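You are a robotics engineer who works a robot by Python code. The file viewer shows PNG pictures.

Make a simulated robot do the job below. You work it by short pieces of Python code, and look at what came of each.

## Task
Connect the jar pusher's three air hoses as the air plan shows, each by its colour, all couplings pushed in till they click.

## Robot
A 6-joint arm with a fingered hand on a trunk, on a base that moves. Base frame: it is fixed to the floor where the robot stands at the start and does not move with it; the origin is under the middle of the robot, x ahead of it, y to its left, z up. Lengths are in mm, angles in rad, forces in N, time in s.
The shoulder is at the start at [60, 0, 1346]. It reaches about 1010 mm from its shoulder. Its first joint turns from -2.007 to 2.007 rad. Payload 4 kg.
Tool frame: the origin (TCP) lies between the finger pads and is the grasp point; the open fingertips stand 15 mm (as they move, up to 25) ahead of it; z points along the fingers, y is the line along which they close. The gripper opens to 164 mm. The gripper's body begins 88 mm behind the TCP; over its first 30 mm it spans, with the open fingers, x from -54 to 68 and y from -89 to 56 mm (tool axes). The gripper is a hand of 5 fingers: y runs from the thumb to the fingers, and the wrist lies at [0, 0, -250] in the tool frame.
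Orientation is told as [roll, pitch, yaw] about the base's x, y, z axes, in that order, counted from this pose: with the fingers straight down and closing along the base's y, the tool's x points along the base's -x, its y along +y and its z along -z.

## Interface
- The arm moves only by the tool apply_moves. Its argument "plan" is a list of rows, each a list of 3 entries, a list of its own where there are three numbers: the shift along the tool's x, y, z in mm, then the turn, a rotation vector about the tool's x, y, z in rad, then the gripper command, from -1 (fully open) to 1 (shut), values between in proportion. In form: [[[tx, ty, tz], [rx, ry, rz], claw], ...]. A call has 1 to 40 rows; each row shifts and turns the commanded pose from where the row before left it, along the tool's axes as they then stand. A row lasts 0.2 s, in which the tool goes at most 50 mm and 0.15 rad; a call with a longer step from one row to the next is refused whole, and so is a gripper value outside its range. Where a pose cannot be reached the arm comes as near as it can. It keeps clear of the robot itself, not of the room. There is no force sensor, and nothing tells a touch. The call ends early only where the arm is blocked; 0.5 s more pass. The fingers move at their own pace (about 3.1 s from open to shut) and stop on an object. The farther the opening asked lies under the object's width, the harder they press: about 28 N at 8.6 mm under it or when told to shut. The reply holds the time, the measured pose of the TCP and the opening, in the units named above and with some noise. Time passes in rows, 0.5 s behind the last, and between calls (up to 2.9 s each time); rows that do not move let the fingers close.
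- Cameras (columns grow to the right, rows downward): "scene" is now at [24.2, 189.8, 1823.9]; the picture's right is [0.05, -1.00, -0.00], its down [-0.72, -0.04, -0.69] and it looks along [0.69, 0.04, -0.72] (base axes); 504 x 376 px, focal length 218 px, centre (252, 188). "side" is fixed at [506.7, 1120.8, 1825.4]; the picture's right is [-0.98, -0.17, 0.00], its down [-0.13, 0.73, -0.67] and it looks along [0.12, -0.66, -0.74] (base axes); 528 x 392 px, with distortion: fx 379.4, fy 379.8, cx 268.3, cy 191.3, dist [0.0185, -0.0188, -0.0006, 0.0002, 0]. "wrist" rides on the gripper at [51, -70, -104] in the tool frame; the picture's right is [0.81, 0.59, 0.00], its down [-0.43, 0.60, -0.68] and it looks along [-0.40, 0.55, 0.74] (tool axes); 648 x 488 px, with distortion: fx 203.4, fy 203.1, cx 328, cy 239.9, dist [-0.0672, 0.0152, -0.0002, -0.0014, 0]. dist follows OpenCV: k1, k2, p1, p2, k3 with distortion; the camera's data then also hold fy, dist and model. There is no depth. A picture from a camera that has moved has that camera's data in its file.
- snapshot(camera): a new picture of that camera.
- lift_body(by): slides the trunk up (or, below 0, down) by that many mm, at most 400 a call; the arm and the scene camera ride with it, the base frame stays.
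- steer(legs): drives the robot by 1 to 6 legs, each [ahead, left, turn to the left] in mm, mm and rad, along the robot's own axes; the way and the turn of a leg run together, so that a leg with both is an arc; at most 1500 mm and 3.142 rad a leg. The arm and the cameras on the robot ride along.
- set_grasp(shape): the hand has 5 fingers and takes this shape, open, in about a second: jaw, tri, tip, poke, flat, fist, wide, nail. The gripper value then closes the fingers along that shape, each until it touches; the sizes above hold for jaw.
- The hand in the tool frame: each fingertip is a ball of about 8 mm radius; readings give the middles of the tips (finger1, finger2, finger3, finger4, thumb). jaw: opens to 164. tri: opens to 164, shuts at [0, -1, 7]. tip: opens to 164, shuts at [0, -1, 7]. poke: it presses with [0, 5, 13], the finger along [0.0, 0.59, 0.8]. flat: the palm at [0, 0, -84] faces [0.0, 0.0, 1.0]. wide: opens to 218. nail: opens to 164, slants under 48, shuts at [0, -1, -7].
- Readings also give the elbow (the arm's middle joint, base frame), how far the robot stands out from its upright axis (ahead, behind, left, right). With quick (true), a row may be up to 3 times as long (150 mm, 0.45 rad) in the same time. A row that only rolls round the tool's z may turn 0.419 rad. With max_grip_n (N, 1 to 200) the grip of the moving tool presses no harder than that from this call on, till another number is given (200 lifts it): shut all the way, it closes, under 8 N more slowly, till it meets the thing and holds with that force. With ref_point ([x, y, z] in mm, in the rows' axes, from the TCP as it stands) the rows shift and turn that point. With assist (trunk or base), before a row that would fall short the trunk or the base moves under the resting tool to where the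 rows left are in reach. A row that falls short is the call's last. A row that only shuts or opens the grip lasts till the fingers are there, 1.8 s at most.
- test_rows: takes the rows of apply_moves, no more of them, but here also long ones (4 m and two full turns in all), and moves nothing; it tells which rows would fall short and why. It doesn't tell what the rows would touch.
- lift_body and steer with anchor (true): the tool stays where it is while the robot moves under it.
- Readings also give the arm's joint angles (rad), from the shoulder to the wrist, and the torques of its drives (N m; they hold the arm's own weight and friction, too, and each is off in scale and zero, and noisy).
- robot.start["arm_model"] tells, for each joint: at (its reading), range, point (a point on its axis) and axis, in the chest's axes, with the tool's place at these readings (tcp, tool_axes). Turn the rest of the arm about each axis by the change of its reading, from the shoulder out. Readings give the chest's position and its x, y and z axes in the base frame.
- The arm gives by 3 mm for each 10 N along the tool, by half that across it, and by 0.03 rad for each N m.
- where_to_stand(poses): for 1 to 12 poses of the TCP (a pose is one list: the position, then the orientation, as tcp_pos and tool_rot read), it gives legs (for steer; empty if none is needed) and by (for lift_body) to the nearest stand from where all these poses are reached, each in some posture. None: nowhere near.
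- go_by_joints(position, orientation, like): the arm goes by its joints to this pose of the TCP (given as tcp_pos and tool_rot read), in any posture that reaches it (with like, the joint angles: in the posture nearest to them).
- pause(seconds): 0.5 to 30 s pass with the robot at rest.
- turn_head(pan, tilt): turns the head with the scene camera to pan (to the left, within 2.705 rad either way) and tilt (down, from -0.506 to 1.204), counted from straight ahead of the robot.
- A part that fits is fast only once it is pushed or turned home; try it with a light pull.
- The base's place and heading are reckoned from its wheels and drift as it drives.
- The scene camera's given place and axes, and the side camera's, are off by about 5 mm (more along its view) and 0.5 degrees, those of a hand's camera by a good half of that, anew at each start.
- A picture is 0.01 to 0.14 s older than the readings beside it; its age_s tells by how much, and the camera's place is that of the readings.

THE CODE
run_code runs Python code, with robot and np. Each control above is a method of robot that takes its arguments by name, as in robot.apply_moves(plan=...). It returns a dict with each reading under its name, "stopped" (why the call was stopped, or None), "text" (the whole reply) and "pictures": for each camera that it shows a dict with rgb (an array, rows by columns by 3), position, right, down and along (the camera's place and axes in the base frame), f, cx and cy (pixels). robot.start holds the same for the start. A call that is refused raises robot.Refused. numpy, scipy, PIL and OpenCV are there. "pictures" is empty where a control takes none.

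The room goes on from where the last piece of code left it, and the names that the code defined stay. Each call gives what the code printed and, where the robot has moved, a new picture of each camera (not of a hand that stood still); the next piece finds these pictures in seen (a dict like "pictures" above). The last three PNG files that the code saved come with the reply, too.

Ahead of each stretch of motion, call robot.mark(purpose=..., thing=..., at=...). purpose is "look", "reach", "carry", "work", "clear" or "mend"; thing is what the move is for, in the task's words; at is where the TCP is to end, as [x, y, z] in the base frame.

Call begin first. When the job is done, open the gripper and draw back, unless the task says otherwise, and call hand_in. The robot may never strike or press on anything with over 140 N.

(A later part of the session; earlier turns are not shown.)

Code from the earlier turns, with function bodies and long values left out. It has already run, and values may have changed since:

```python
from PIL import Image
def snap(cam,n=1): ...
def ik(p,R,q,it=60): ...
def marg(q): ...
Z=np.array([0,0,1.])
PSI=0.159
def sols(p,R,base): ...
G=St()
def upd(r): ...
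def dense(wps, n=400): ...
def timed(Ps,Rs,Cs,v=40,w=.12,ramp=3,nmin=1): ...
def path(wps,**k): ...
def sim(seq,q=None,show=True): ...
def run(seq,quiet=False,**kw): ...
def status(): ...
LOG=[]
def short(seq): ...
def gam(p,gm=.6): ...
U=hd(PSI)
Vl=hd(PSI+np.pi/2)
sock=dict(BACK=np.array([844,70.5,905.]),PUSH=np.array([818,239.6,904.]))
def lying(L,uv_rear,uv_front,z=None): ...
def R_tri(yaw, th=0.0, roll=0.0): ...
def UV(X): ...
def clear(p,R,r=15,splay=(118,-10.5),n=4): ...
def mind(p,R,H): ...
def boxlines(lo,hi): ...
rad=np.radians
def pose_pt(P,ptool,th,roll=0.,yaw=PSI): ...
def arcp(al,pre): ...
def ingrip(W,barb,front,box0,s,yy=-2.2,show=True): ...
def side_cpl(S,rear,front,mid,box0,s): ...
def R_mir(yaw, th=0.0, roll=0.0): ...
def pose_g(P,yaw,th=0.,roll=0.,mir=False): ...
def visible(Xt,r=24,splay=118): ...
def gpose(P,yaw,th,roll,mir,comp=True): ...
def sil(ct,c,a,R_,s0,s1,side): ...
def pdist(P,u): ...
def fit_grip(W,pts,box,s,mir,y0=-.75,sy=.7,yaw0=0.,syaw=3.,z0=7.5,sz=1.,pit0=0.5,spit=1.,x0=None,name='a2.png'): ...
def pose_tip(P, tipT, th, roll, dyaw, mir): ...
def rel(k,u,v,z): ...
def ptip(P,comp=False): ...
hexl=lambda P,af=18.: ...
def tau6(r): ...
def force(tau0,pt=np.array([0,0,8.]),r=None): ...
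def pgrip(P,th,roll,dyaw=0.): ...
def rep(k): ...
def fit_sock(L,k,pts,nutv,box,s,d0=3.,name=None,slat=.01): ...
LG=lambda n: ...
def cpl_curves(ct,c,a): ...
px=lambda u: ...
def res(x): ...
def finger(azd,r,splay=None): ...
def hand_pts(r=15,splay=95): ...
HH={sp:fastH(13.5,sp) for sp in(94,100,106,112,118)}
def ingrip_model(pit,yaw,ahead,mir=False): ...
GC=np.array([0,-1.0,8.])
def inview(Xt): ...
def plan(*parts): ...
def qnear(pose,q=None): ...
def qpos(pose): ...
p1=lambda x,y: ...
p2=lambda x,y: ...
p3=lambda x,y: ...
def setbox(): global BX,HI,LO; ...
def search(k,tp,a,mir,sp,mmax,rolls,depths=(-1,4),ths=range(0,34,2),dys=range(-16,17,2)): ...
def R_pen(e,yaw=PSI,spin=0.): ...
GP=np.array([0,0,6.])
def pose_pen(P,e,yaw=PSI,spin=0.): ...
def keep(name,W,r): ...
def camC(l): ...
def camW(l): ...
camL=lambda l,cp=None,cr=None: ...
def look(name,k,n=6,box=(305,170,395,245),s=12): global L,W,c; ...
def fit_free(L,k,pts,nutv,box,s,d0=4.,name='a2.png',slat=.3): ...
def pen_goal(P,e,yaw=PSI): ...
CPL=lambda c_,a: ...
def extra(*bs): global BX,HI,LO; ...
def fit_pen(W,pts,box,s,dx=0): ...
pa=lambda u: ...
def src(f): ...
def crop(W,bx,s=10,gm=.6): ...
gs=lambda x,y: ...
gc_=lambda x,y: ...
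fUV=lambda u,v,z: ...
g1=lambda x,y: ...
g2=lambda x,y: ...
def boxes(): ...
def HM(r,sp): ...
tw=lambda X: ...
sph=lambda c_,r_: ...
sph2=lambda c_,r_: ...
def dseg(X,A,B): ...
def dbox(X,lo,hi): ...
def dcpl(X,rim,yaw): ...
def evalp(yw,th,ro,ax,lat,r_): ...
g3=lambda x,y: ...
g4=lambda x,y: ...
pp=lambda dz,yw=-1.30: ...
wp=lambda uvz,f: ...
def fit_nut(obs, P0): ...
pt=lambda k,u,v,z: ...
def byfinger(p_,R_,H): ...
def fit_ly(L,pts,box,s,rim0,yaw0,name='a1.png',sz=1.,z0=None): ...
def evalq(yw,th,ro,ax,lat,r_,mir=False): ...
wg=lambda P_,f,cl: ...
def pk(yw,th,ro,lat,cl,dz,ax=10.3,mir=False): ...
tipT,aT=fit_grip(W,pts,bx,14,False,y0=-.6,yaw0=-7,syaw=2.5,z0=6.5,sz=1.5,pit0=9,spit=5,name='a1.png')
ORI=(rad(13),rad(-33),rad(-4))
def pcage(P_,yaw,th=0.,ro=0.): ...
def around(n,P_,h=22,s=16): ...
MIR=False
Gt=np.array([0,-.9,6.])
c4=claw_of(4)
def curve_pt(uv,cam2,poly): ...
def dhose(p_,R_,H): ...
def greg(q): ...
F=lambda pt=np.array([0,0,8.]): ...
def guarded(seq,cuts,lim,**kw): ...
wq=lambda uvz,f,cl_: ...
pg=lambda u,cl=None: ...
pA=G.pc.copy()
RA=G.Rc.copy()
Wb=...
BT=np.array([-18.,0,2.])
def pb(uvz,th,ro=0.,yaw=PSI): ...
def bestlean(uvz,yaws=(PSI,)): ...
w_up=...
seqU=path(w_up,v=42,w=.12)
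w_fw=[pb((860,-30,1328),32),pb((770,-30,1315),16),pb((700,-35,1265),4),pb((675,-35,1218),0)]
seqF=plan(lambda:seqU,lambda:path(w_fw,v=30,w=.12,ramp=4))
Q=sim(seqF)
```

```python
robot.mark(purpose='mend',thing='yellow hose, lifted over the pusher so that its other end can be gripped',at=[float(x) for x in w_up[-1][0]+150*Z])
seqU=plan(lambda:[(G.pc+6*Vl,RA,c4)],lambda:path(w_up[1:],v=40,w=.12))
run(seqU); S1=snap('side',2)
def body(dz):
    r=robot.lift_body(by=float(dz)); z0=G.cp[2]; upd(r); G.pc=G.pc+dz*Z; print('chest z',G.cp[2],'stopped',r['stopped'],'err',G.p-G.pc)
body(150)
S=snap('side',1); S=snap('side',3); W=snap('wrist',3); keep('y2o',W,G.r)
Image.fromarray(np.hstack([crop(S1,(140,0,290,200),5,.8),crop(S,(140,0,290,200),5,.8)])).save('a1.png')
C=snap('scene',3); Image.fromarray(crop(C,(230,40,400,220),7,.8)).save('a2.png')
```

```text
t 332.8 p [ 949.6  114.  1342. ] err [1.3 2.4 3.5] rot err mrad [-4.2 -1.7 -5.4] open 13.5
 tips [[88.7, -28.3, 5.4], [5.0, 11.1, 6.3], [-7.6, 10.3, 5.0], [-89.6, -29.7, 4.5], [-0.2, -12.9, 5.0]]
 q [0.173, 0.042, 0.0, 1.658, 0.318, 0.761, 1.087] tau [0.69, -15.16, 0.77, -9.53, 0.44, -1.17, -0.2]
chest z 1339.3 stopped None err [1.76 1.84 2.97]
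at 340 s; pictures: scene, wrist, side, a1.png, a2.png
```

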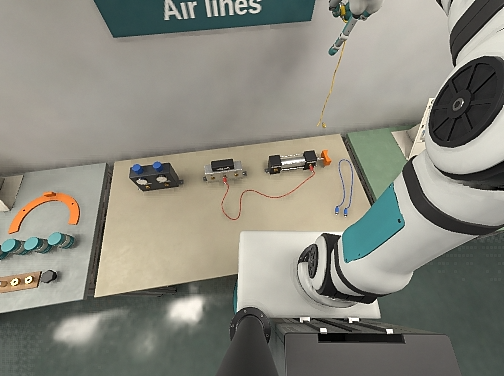

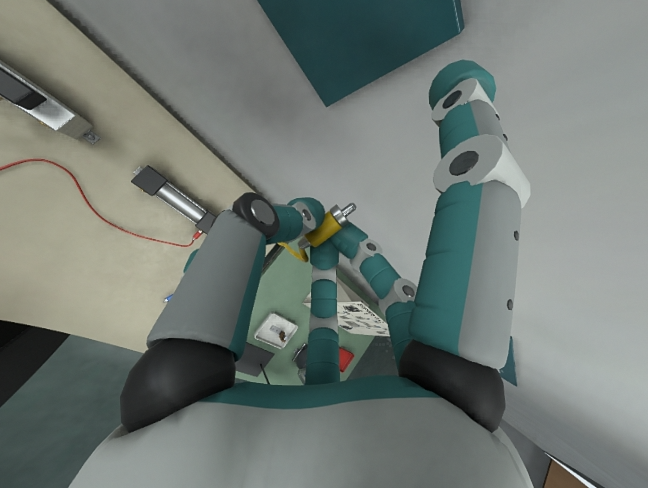

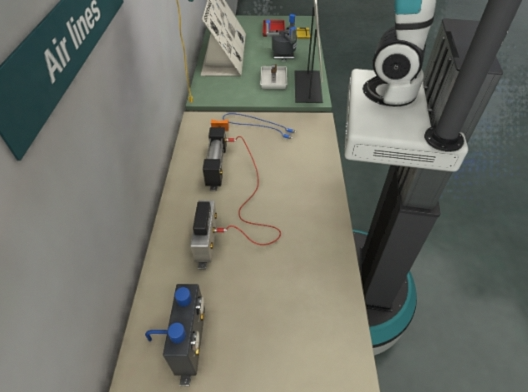

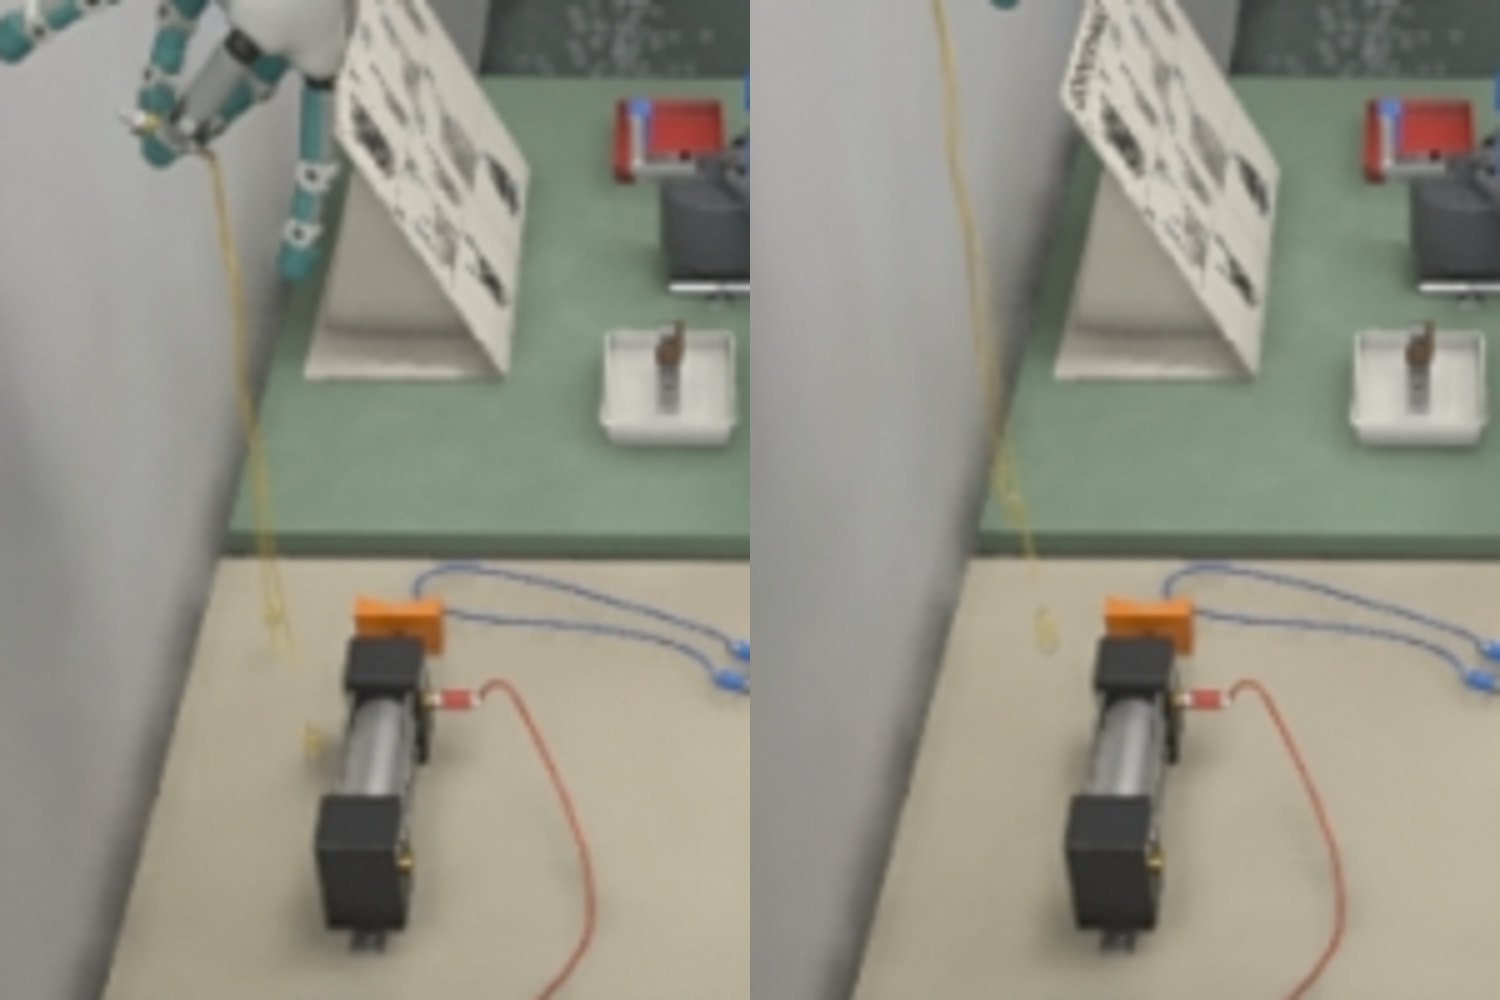

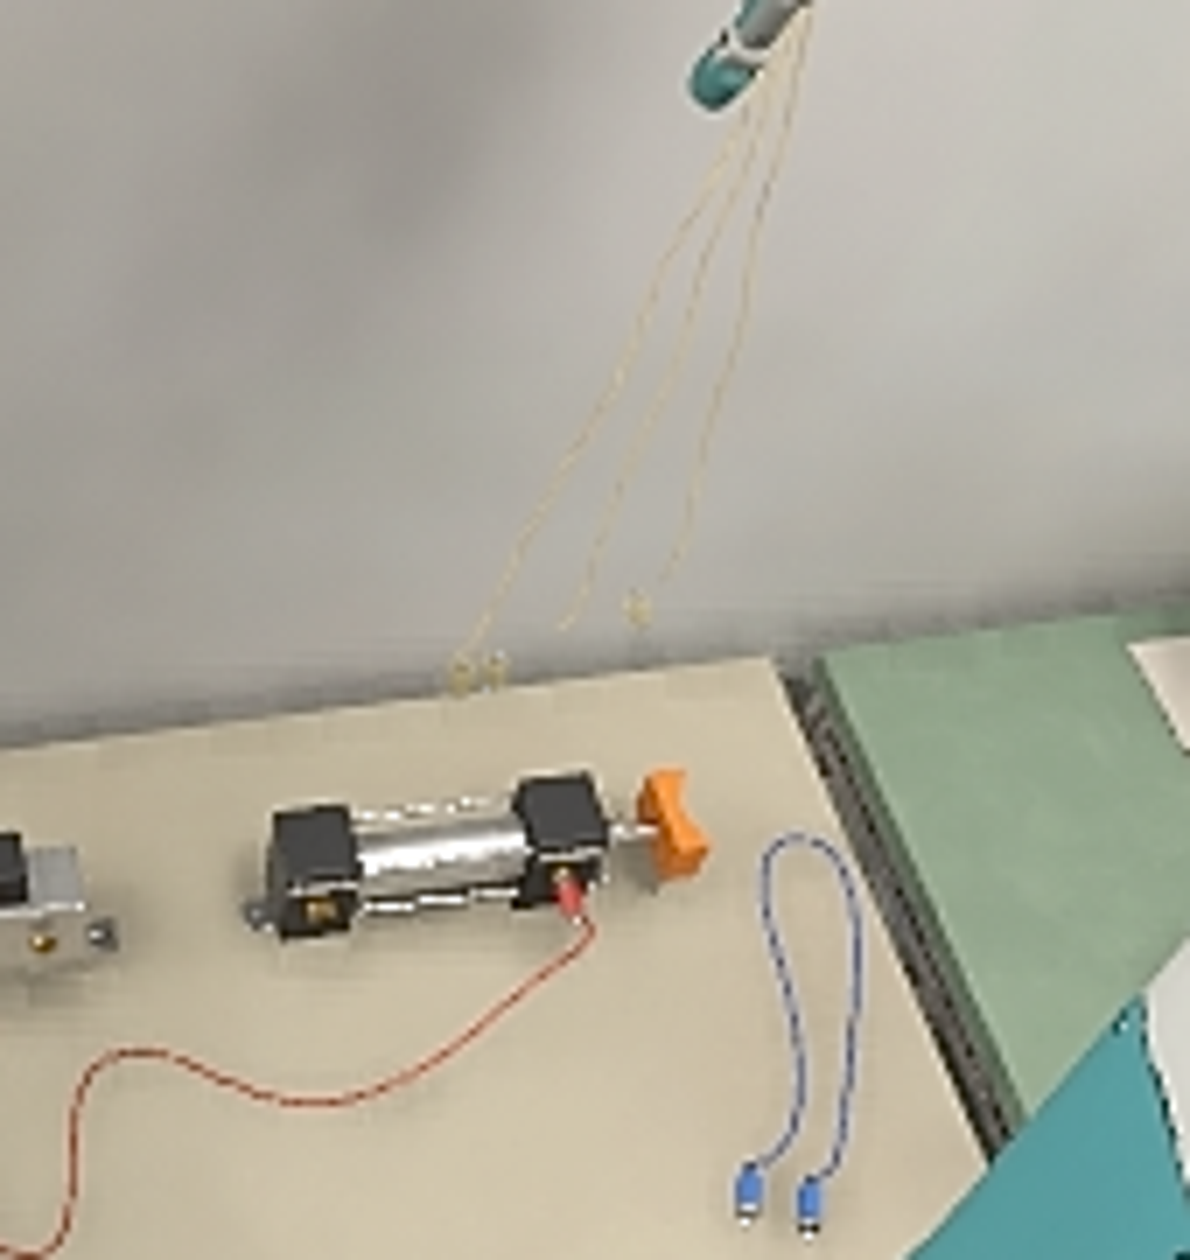

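```python
S=snap('scene',1); S=snap('scene',3); D_=snap('side',1); D_=snap('side',3); W=snap('wrist',1); W=snap('wrist',3)
Image.fromarray(S['rgb']).resize((1512,1128),Image.BICUBIC).save('a1.png')
Image.fromarray(D_['rgb']).resize((1584,1176),Image.BICUBIC).save('a2.png')
Image.fromarray(gam(W,.7)['rgb']).resize((1296,976),Image.BICUBIC).save('a3.png')
status(); print(G.pc,UV(G.pc),G.claw,G.cp)
print([l['name'] for l in LOG][-30:])
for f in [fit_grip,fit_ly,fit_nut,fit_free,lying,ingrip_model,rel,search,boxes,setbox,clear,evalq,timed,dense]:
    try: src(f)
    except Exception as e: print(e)
```

```text
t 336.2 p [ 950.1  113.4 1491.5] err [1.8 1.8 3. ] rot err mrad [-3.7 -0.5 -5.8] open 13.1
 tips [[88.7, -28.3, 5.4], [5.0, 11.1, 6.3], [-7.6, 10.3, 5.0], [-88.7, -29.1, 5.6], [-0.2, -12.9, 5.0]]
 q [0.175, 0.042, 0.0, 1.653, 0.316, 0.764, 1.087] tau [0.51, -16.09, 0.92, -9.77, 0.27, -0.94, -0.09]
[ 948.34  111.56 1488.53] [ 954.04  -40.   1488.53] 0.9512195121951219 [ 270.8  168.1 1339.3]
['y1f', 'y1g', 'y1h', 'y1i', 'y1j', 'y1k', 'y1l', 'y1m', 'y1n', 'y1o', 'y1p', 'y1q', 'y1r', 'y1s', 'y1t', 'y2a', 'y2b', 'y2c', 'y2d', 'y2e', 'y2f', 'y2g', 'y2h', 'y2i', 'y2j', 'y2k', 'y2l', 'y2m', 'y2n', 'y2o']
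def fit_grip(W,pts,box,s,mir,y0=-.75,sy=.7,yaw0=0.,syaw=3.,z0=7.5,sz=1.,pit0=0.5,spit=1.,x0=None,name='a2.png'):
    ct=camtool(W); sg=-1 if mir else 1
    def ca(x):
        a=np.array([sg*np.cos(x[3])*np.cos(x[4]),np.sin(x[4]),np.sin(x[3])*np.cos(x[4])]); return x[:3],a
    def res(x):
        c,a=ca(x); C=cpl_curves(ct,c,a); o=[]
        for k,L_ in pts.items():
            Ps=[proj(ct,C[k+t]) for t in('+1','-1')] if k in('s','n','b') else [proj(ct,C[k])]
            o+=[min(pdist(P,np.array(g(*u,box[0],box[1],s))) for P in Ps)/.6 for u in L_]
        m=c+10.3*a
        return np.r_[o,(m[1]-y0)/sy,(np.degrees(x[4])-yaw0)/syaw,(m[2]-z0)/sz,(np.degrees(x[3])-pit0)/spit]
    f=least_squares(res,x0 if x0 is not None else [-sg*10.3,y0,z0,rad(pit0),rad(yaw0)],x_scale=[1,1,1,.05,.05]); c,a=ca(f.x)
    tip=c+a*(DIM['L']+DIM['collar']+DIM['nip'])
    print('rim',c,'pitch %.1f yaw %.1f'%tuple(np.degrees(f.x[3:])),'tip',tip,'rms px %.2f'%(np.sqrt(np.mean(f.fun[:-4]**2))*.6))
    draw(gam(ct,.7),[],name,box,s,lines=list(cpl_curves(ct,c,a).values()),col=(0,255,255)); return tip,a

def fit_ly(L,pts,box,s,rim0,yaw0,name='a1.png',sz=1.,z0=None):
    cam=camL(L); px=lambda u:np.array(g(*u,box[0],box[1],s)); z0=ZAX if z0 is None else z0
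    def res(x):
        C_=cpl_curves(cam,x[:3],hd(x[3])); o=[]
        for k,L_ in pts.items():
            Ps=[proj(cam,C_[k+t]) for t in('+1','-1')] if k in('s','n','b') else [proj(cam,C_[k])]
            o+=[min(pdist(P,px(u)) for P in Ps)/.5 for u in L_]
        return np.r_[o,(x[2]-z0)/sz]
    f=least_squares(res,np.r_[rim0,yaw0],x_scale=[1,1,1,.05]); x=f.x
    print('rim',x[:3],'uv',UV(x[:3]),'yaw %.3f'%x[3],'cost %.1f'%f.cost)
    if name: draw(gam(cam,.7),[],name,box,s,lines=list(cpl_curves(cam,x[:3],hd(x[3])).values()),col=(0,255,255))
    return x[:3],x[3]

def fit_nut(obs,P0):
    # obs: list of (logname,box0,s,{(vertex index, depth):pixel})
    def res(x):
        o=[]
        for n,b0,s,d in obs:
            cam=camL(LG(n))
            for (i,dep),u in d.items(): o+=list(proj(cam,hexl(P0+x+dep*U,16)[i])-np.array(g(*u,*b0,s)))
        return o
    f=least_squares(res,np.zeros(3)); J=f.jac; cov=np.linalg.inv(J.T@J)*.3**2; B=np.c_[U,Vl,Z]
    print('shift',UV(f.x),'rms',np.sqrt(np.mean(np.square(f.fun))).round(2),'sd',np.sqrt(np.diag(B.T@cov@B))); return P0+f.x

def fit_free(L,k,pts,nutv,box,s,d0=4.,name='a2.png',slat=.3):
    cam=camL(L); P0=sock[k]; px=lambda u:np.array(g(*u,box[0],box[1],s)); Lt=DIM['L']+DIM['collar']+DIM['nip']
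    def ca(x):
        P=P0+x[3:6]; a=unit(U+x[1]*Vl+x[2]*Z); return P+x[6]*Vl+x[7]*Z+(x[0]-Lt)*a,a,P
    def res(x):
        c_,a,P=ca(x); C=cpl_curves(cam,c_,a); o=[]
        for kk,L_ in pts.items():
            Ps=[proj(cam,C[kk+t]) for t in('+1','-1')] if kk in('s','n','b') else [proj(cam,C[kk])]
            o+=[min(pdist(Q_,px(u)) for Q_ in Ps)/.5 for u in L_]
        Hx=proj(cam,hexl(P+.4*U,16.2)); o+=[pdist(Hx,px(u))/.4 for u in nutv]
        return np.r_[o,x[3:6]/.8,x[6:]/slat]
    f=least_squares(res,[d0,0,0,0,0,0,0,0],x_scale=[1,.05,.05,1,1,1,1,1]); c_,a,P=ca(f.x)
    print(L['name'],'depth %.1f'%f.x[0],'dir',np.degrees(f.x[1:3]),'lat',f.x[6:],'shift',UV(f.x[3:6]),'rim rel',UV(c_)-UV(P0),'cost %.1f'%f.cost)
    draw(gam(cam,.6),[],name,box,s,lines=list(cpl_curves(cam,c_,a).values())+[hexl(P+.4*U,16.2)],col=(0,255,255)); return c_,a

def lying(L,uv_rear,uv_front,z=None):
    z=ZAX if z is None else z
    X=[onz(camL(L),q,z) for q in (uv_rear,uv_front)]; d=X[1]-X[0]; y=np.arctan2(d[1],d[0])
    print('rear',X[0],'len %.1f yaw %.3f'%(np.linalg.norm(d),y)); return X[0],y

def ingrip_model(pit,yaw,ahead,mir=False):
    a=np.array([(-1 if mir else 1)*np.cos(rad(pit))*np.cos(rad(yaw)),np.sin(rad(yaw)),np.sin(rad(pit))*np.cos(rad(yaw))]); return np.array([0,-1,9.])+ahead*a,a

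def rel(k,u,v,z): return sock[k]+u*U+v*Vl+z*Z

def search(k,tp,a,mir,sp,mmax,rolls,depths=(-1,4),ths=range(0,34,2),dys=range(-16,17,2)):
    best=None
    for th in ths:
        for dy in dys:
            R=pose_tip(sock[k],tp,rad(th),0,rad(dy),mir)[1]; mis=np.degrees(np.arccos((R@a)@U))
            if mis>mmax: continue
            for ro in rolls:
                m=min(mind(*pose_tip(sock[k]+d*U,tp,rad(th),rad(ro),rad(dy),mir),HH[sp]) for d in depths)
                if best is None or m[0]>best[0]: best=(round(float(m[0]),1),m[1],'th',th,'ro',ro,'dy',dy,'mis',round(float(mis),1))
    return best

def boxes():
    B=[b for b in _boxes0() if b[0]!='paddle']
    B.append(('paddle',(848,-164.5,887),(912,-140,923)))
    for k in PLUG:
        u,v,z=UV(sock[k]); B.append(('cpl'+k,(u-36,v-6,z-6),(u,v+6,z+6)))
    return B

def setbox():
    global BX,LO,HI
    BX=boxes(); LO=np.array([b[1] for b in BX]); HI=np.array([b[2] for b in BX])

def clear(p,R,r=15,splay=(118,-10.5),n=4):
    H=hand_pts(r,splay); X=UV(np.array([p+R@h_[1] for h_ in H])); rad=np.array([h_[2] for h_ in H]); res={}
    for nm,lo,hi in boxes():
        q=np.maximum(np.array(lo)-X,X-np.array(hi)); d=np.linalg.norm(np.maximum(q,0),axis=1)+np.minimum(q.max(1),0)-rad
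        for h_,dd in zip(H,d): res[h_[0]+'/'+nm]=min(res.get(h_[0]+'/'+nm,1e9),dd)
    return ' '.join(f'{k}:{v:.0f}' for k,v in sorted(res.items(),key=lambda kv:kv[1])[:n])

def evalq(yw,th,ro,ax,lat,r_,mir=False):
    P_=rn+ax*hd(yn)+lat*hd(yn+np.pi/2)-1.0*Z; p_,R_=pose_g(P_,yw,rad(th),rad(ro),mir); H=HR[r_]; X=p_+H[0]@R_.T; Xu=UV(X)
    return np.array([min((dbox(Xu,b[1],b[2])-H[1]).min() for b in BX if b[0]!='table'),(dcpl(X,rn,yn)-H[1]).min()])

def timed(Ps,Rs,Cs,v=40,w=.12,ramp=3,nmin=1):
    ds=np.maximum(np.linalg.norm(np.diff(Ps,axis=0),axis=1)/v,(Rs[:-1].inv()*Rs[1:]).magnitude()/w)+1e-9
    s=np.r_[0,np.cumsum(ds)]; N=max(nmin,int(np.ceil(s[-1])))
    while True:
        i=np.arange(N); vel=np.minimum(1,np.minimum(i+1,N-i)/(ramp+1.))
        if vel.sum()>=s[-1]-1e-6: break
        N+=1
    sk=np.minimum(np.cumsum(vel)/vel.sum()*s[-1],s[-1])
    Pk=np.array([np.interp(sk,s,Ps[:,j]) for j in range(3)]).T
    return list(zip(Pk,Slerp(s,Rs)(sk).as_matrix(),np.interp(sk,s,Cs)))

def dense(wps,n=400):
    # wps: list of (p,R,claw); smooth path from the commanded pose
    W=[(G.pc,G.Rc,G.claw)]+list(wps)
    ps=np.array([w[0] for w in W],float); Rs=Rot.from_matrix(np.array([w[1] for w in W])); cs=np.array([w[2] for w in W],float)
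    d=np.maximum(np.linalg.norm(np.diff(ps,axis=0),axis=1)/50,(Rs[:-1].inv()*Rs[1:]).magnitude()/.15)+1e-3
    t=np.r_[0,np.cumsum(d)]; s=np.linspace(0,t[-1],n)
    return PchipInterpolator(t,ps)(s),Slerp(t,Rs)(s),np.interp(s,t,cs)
at 346 s; pictures: a1.png, a2.png, a3.png
```

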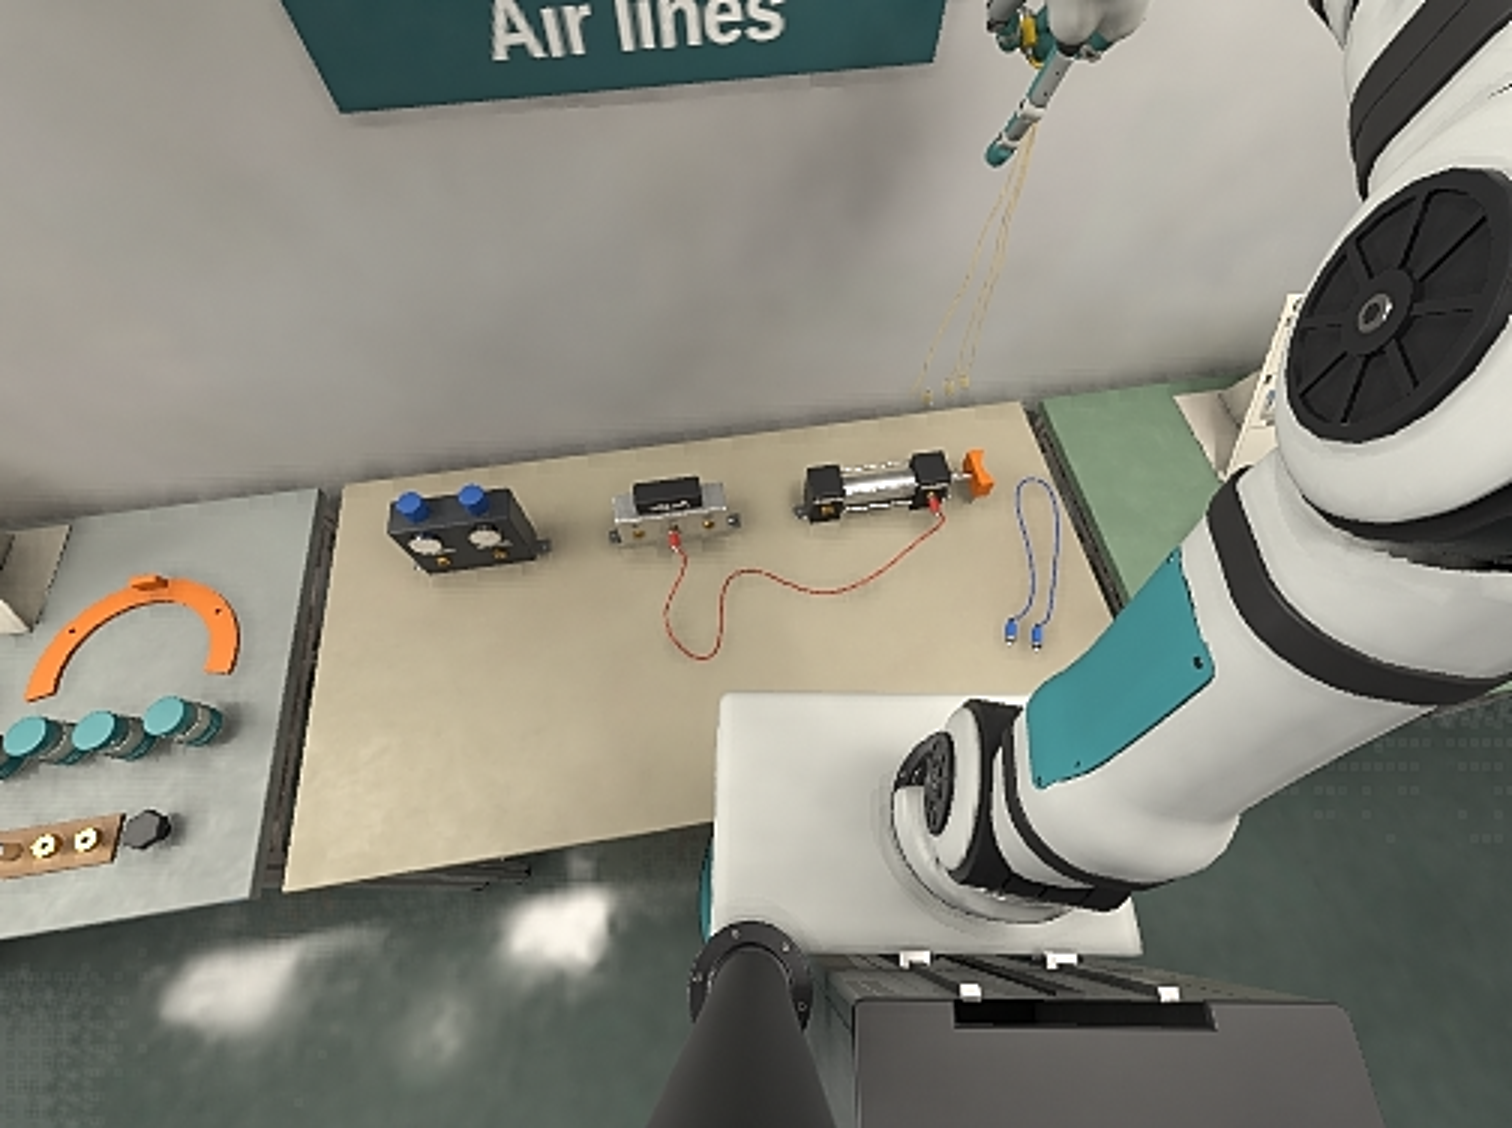

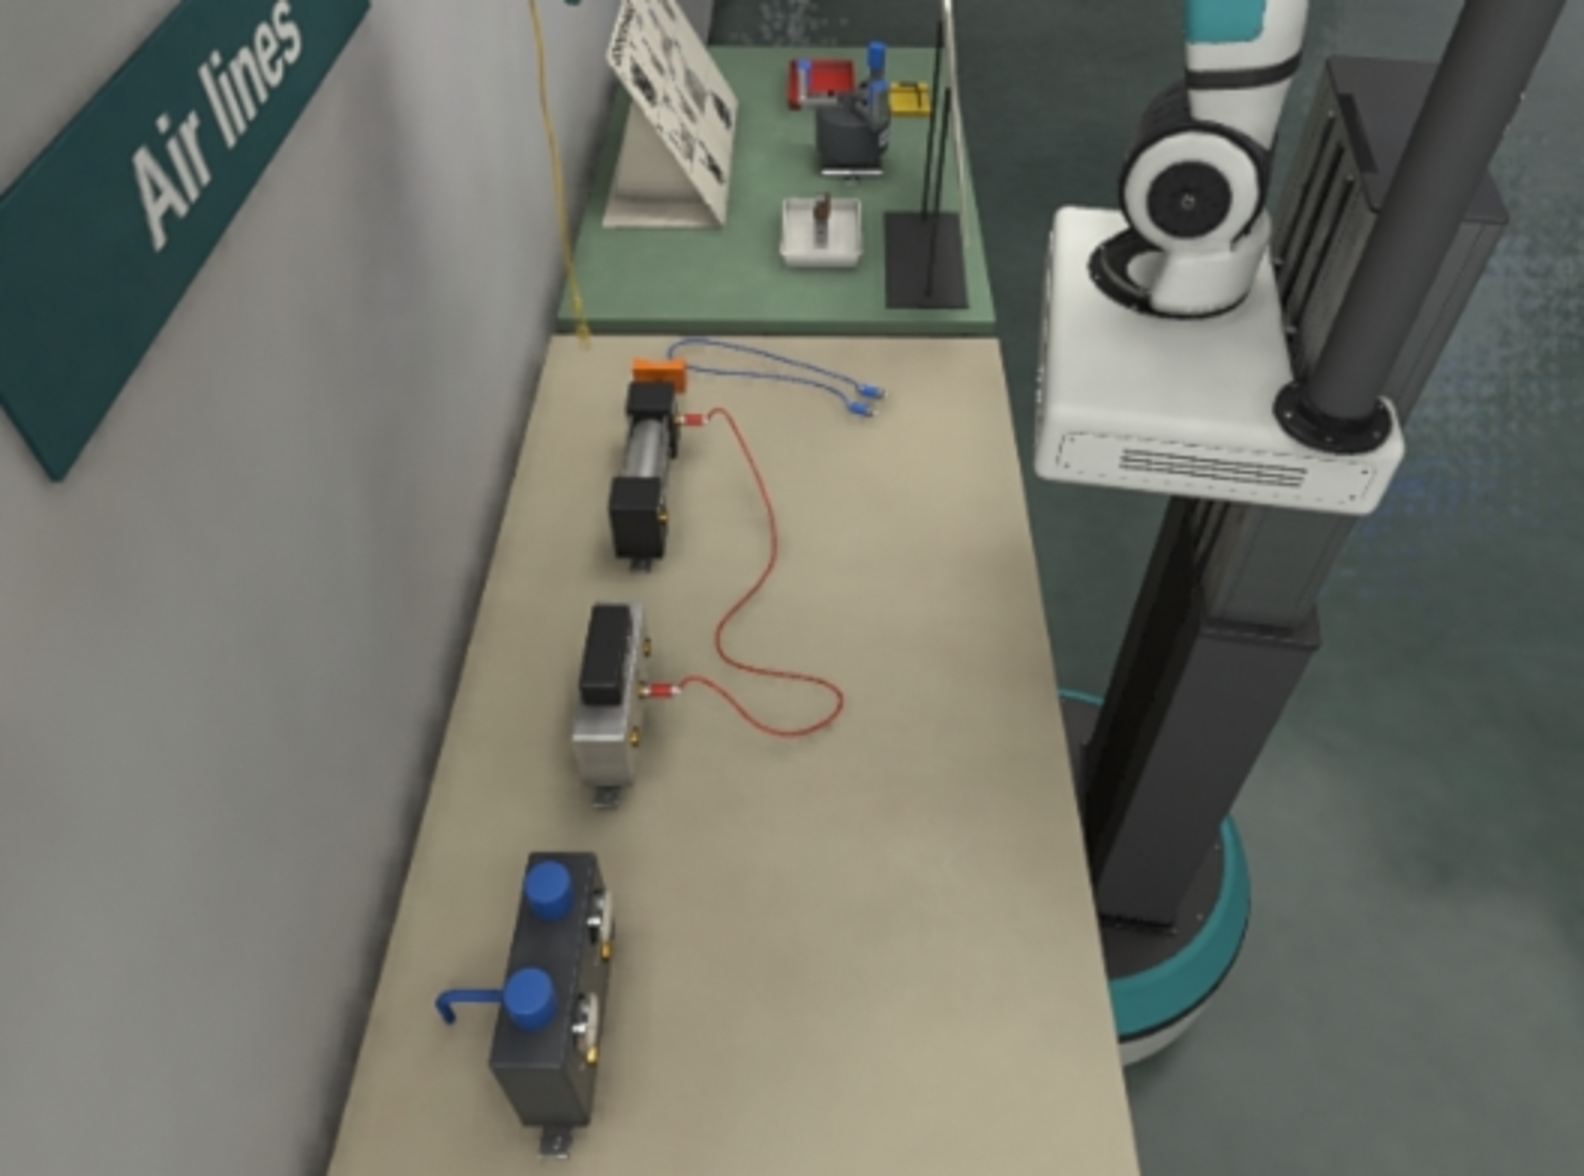

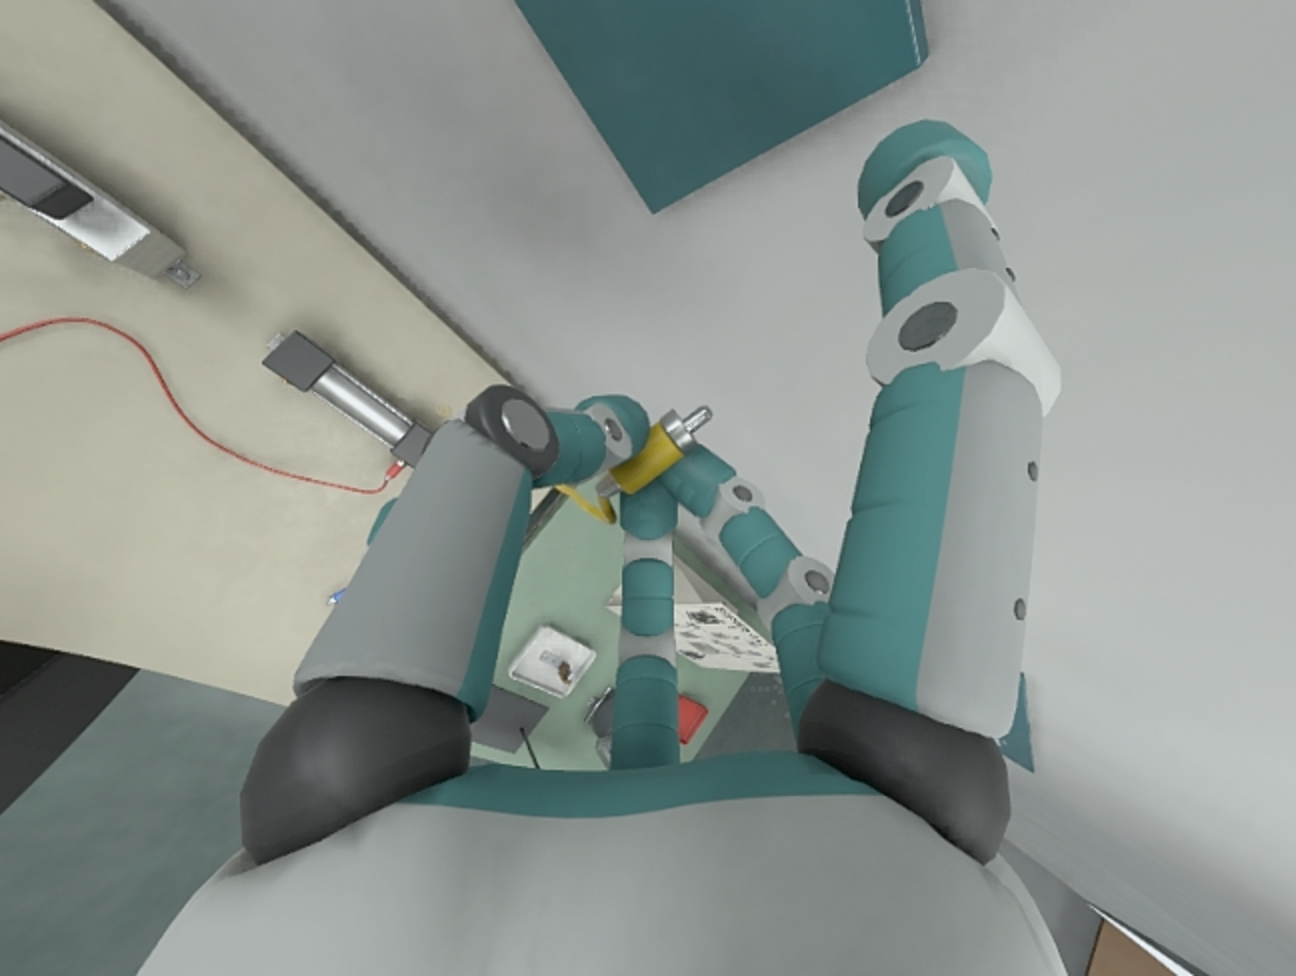

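```python
W=snap('wrist',6); keep('y3a',W,G.r)
bx=(290,190,370,270)
ims=[crop(LG(n)['W'],bx,6,.7) for n in ['y1j','y1m','y2m','y2n','y2o','y3a']]
Image.fromarray(np.vstack([np.hstack(ims[:3]),np.hstack(ims[3:])])).save('a1.png')
for n in ['y1j','y1m','y2m','y2n','y2o','y3a']:
    l=LG(n); print(n,l['tips'][[1,2,4]].tolist(),UV(l['pc'])-UV(pA))
print(tipT,aT,np.degrees(ORI),MIR,BT,UV(pA+RA@tipT)-UV(sock['PUSH']),UV(RA@aT))
Image.fromarray(crop(W,bx,14,.7)).save('a2.png')
```

```text
y1j [[6.6, 12.6, 5.2], [-8.4, 11.2, 6.3], [-1.1, -12.7, 5.0]] [-2.61 -3.81  1.55]
y1m [[6.5, 11.5, 4.2], [-8.3, 12.4, 3.6], [-0.2, -13.5, 3.8]] [-20.71   0.12 -34.53]
y2m [[6.9, 12.7, 5.8], [-7.0, 11.3, 5.7], [-0.2, -12.9, 5.0]] [0. 0. 0.]
y2n [[5.0, 11.1, 6.3], [-7.6, 10.3, 5.0], [-0.2, -12.9, 5.0]] [-10.5   0.    0. ]
y2o [[5.0, 11.1, 6.3], [-7.6, 10.3, 5.0], [-0.2, -12.9, 5.0]] [ 131.   -149.08  582.33]
y3a [[5.0, 11.1, 6.3], [-7.6, 10.3, 5.0], [-0.2, -12.9, 5.0]] [ 131.   -149.08  582.33]
[27.01 -4.83 13.26] [ 0.96 -0.11  0.25] [ 13. -33.  -4.] False [-18.   0.   2.] [ 7.97  1.7  -4.49] [ 1.    0.05 -0.07]
at 346 s; pictures: a1.png, a2.png
```

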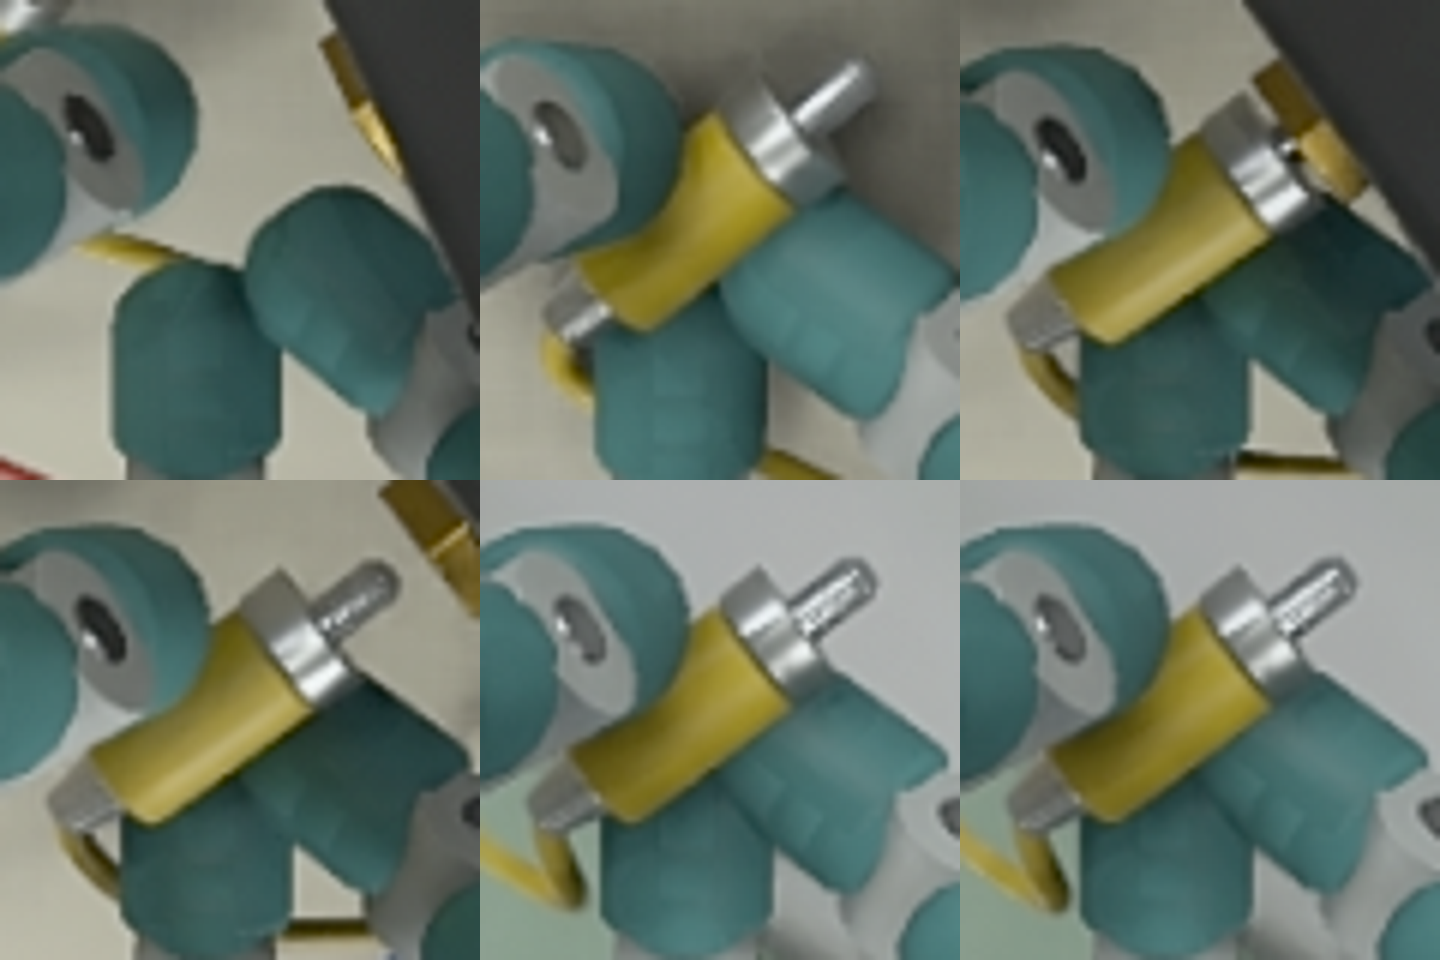

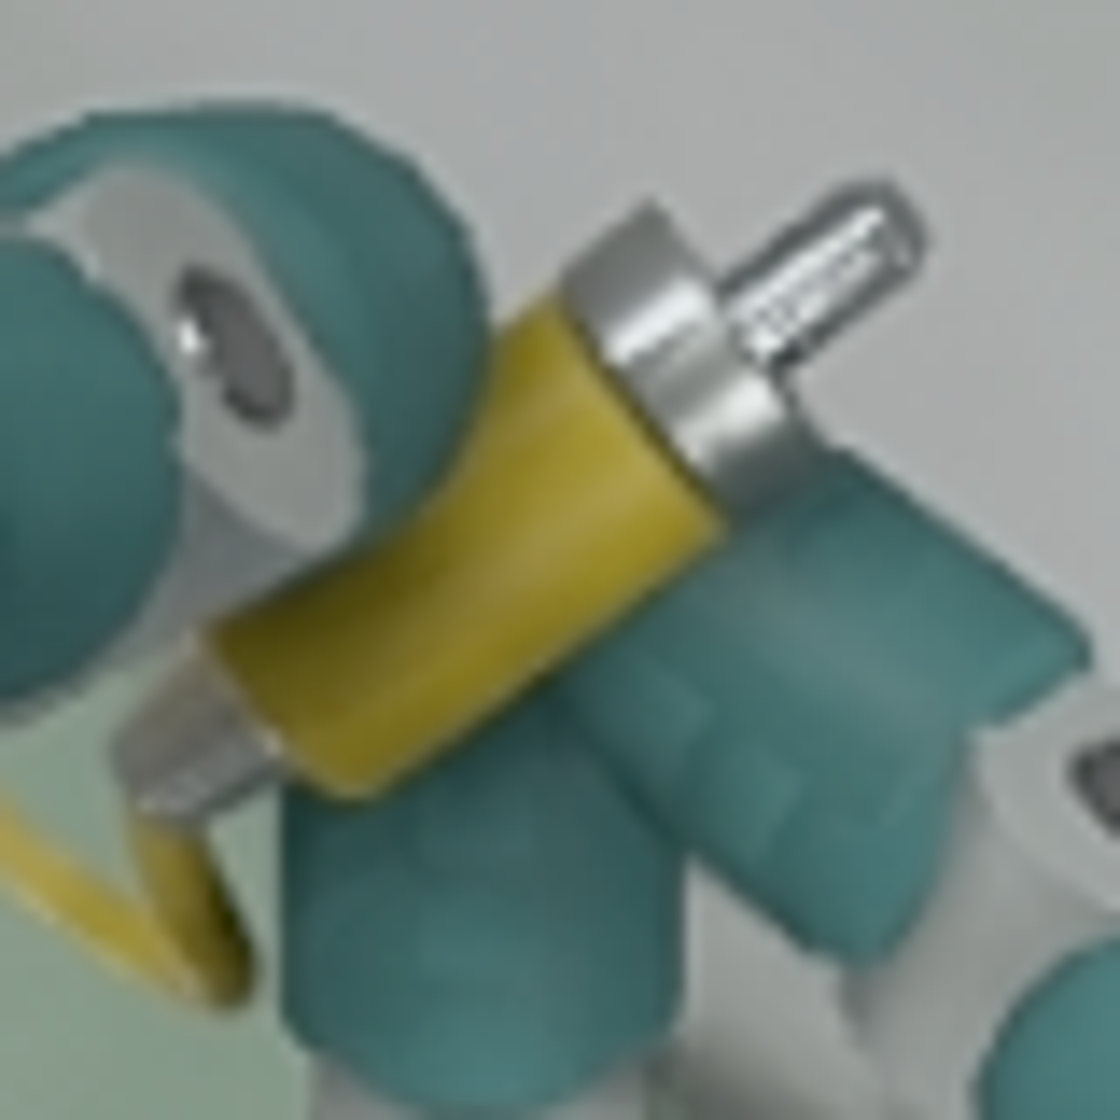

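```python
print({k:np.round(UV(v),1).tolist() for k,v in sock.items()})
print([ (j['range']) for j in robot.start['arm_model']['joints']] if 'joints' in robot.start['arm_model'] else robot.start['arm_model'])
Ss=[snap('scene',1) for i in range(12)]
ims=[crop(s,(285,90,345,150),4,1.) for s in Ss]
Image.fromarray(np.vstack([np.hstack(ims[:6]),np.hstack(ims[6:])])).save('a1.png')
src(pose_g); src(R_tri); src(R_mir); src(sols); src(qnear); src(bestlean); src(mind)
print(GP,GC,Gt)
```

```text
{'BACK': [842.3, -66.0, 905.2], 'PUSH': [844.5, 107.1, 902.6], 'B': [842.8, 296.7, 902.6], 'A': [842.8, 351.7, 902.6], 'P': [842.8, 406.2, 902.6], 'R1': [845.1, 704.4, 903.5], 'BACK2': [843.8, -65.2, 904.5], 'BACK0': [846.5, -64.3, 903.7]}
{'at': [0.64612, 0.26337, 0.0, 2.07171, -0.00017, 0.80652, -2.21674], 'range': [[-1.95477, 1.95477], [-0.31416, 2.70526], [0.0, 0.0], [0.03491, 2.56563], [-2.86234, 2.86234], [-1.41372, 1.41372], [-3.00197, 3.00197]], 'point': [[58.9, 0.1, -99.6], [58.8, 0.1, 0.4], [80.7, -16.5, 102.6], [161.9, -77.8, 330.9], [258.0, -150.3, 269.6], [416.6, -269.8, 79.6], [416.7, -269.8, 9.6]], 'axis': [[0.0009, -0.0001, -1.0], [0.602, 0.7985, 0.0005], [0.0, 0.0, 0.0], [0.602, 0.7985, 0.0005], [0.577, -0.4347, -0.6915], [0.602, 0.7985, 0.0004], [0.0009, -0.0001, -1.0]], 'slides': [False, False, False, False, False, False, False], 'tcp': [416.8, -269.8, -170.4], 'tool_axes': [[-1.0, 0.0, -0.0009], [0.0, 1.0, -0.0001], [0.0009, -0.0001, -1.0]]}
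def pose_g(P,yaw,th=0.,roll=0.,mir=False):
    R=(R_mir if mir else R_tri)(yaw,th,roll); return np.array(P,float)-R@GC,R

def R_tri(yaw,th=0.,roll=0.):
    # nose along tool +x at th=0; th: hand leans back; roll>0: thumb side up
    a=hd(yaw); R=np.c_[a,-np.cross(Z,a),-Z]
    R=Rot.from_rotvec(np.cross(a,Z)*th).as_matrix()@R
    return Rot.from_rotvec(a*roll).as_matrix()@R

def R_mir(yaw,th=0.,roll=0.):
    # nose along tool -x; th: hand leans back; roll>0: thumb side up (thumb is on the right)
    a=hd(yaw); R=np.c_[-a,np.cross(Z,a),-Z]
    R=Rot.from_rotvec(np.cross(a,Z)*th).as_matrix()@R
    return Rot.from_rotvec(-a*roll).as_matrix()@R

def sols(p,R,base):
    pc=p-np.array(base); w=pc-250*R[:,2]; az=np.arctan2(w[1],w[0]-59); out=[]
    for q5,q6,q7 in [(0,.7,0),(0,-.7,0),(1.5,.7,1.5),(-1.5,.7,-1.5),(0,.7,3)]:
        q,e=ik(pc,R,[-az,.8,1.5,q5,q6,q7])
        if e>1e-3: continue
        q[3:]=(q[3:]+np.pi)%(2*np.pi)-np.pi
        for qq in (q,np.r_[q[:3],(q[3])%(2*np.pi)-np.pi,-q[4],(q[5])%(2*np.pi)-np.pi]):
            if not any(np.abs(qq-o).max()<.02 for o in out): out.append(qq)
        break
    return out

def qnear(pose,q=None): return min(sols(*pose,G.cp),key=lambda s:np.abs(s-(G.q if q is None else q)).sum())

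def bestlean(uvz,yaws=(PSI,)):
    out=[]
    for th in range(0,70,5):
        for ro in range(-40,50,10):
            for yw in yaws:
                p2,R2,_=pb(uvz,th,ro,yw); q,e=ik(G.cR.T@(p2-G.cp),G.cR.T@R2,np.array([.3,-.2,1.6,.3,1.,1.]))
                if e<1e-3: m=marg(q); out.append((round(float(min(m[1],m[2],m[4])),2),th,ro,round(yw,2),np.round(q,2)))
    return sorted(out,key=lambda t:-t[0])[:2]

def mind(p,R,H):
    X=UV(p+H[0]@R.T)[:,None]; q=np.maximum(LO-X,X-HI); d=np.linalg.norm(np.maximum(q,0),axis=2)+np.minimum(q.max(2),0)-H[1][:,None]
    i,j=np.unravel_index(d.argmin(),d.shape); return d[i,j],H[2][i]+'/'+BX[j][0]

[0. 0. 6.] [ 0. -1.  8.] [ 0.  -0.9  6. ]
at 346 s; pictures: a1.png
```

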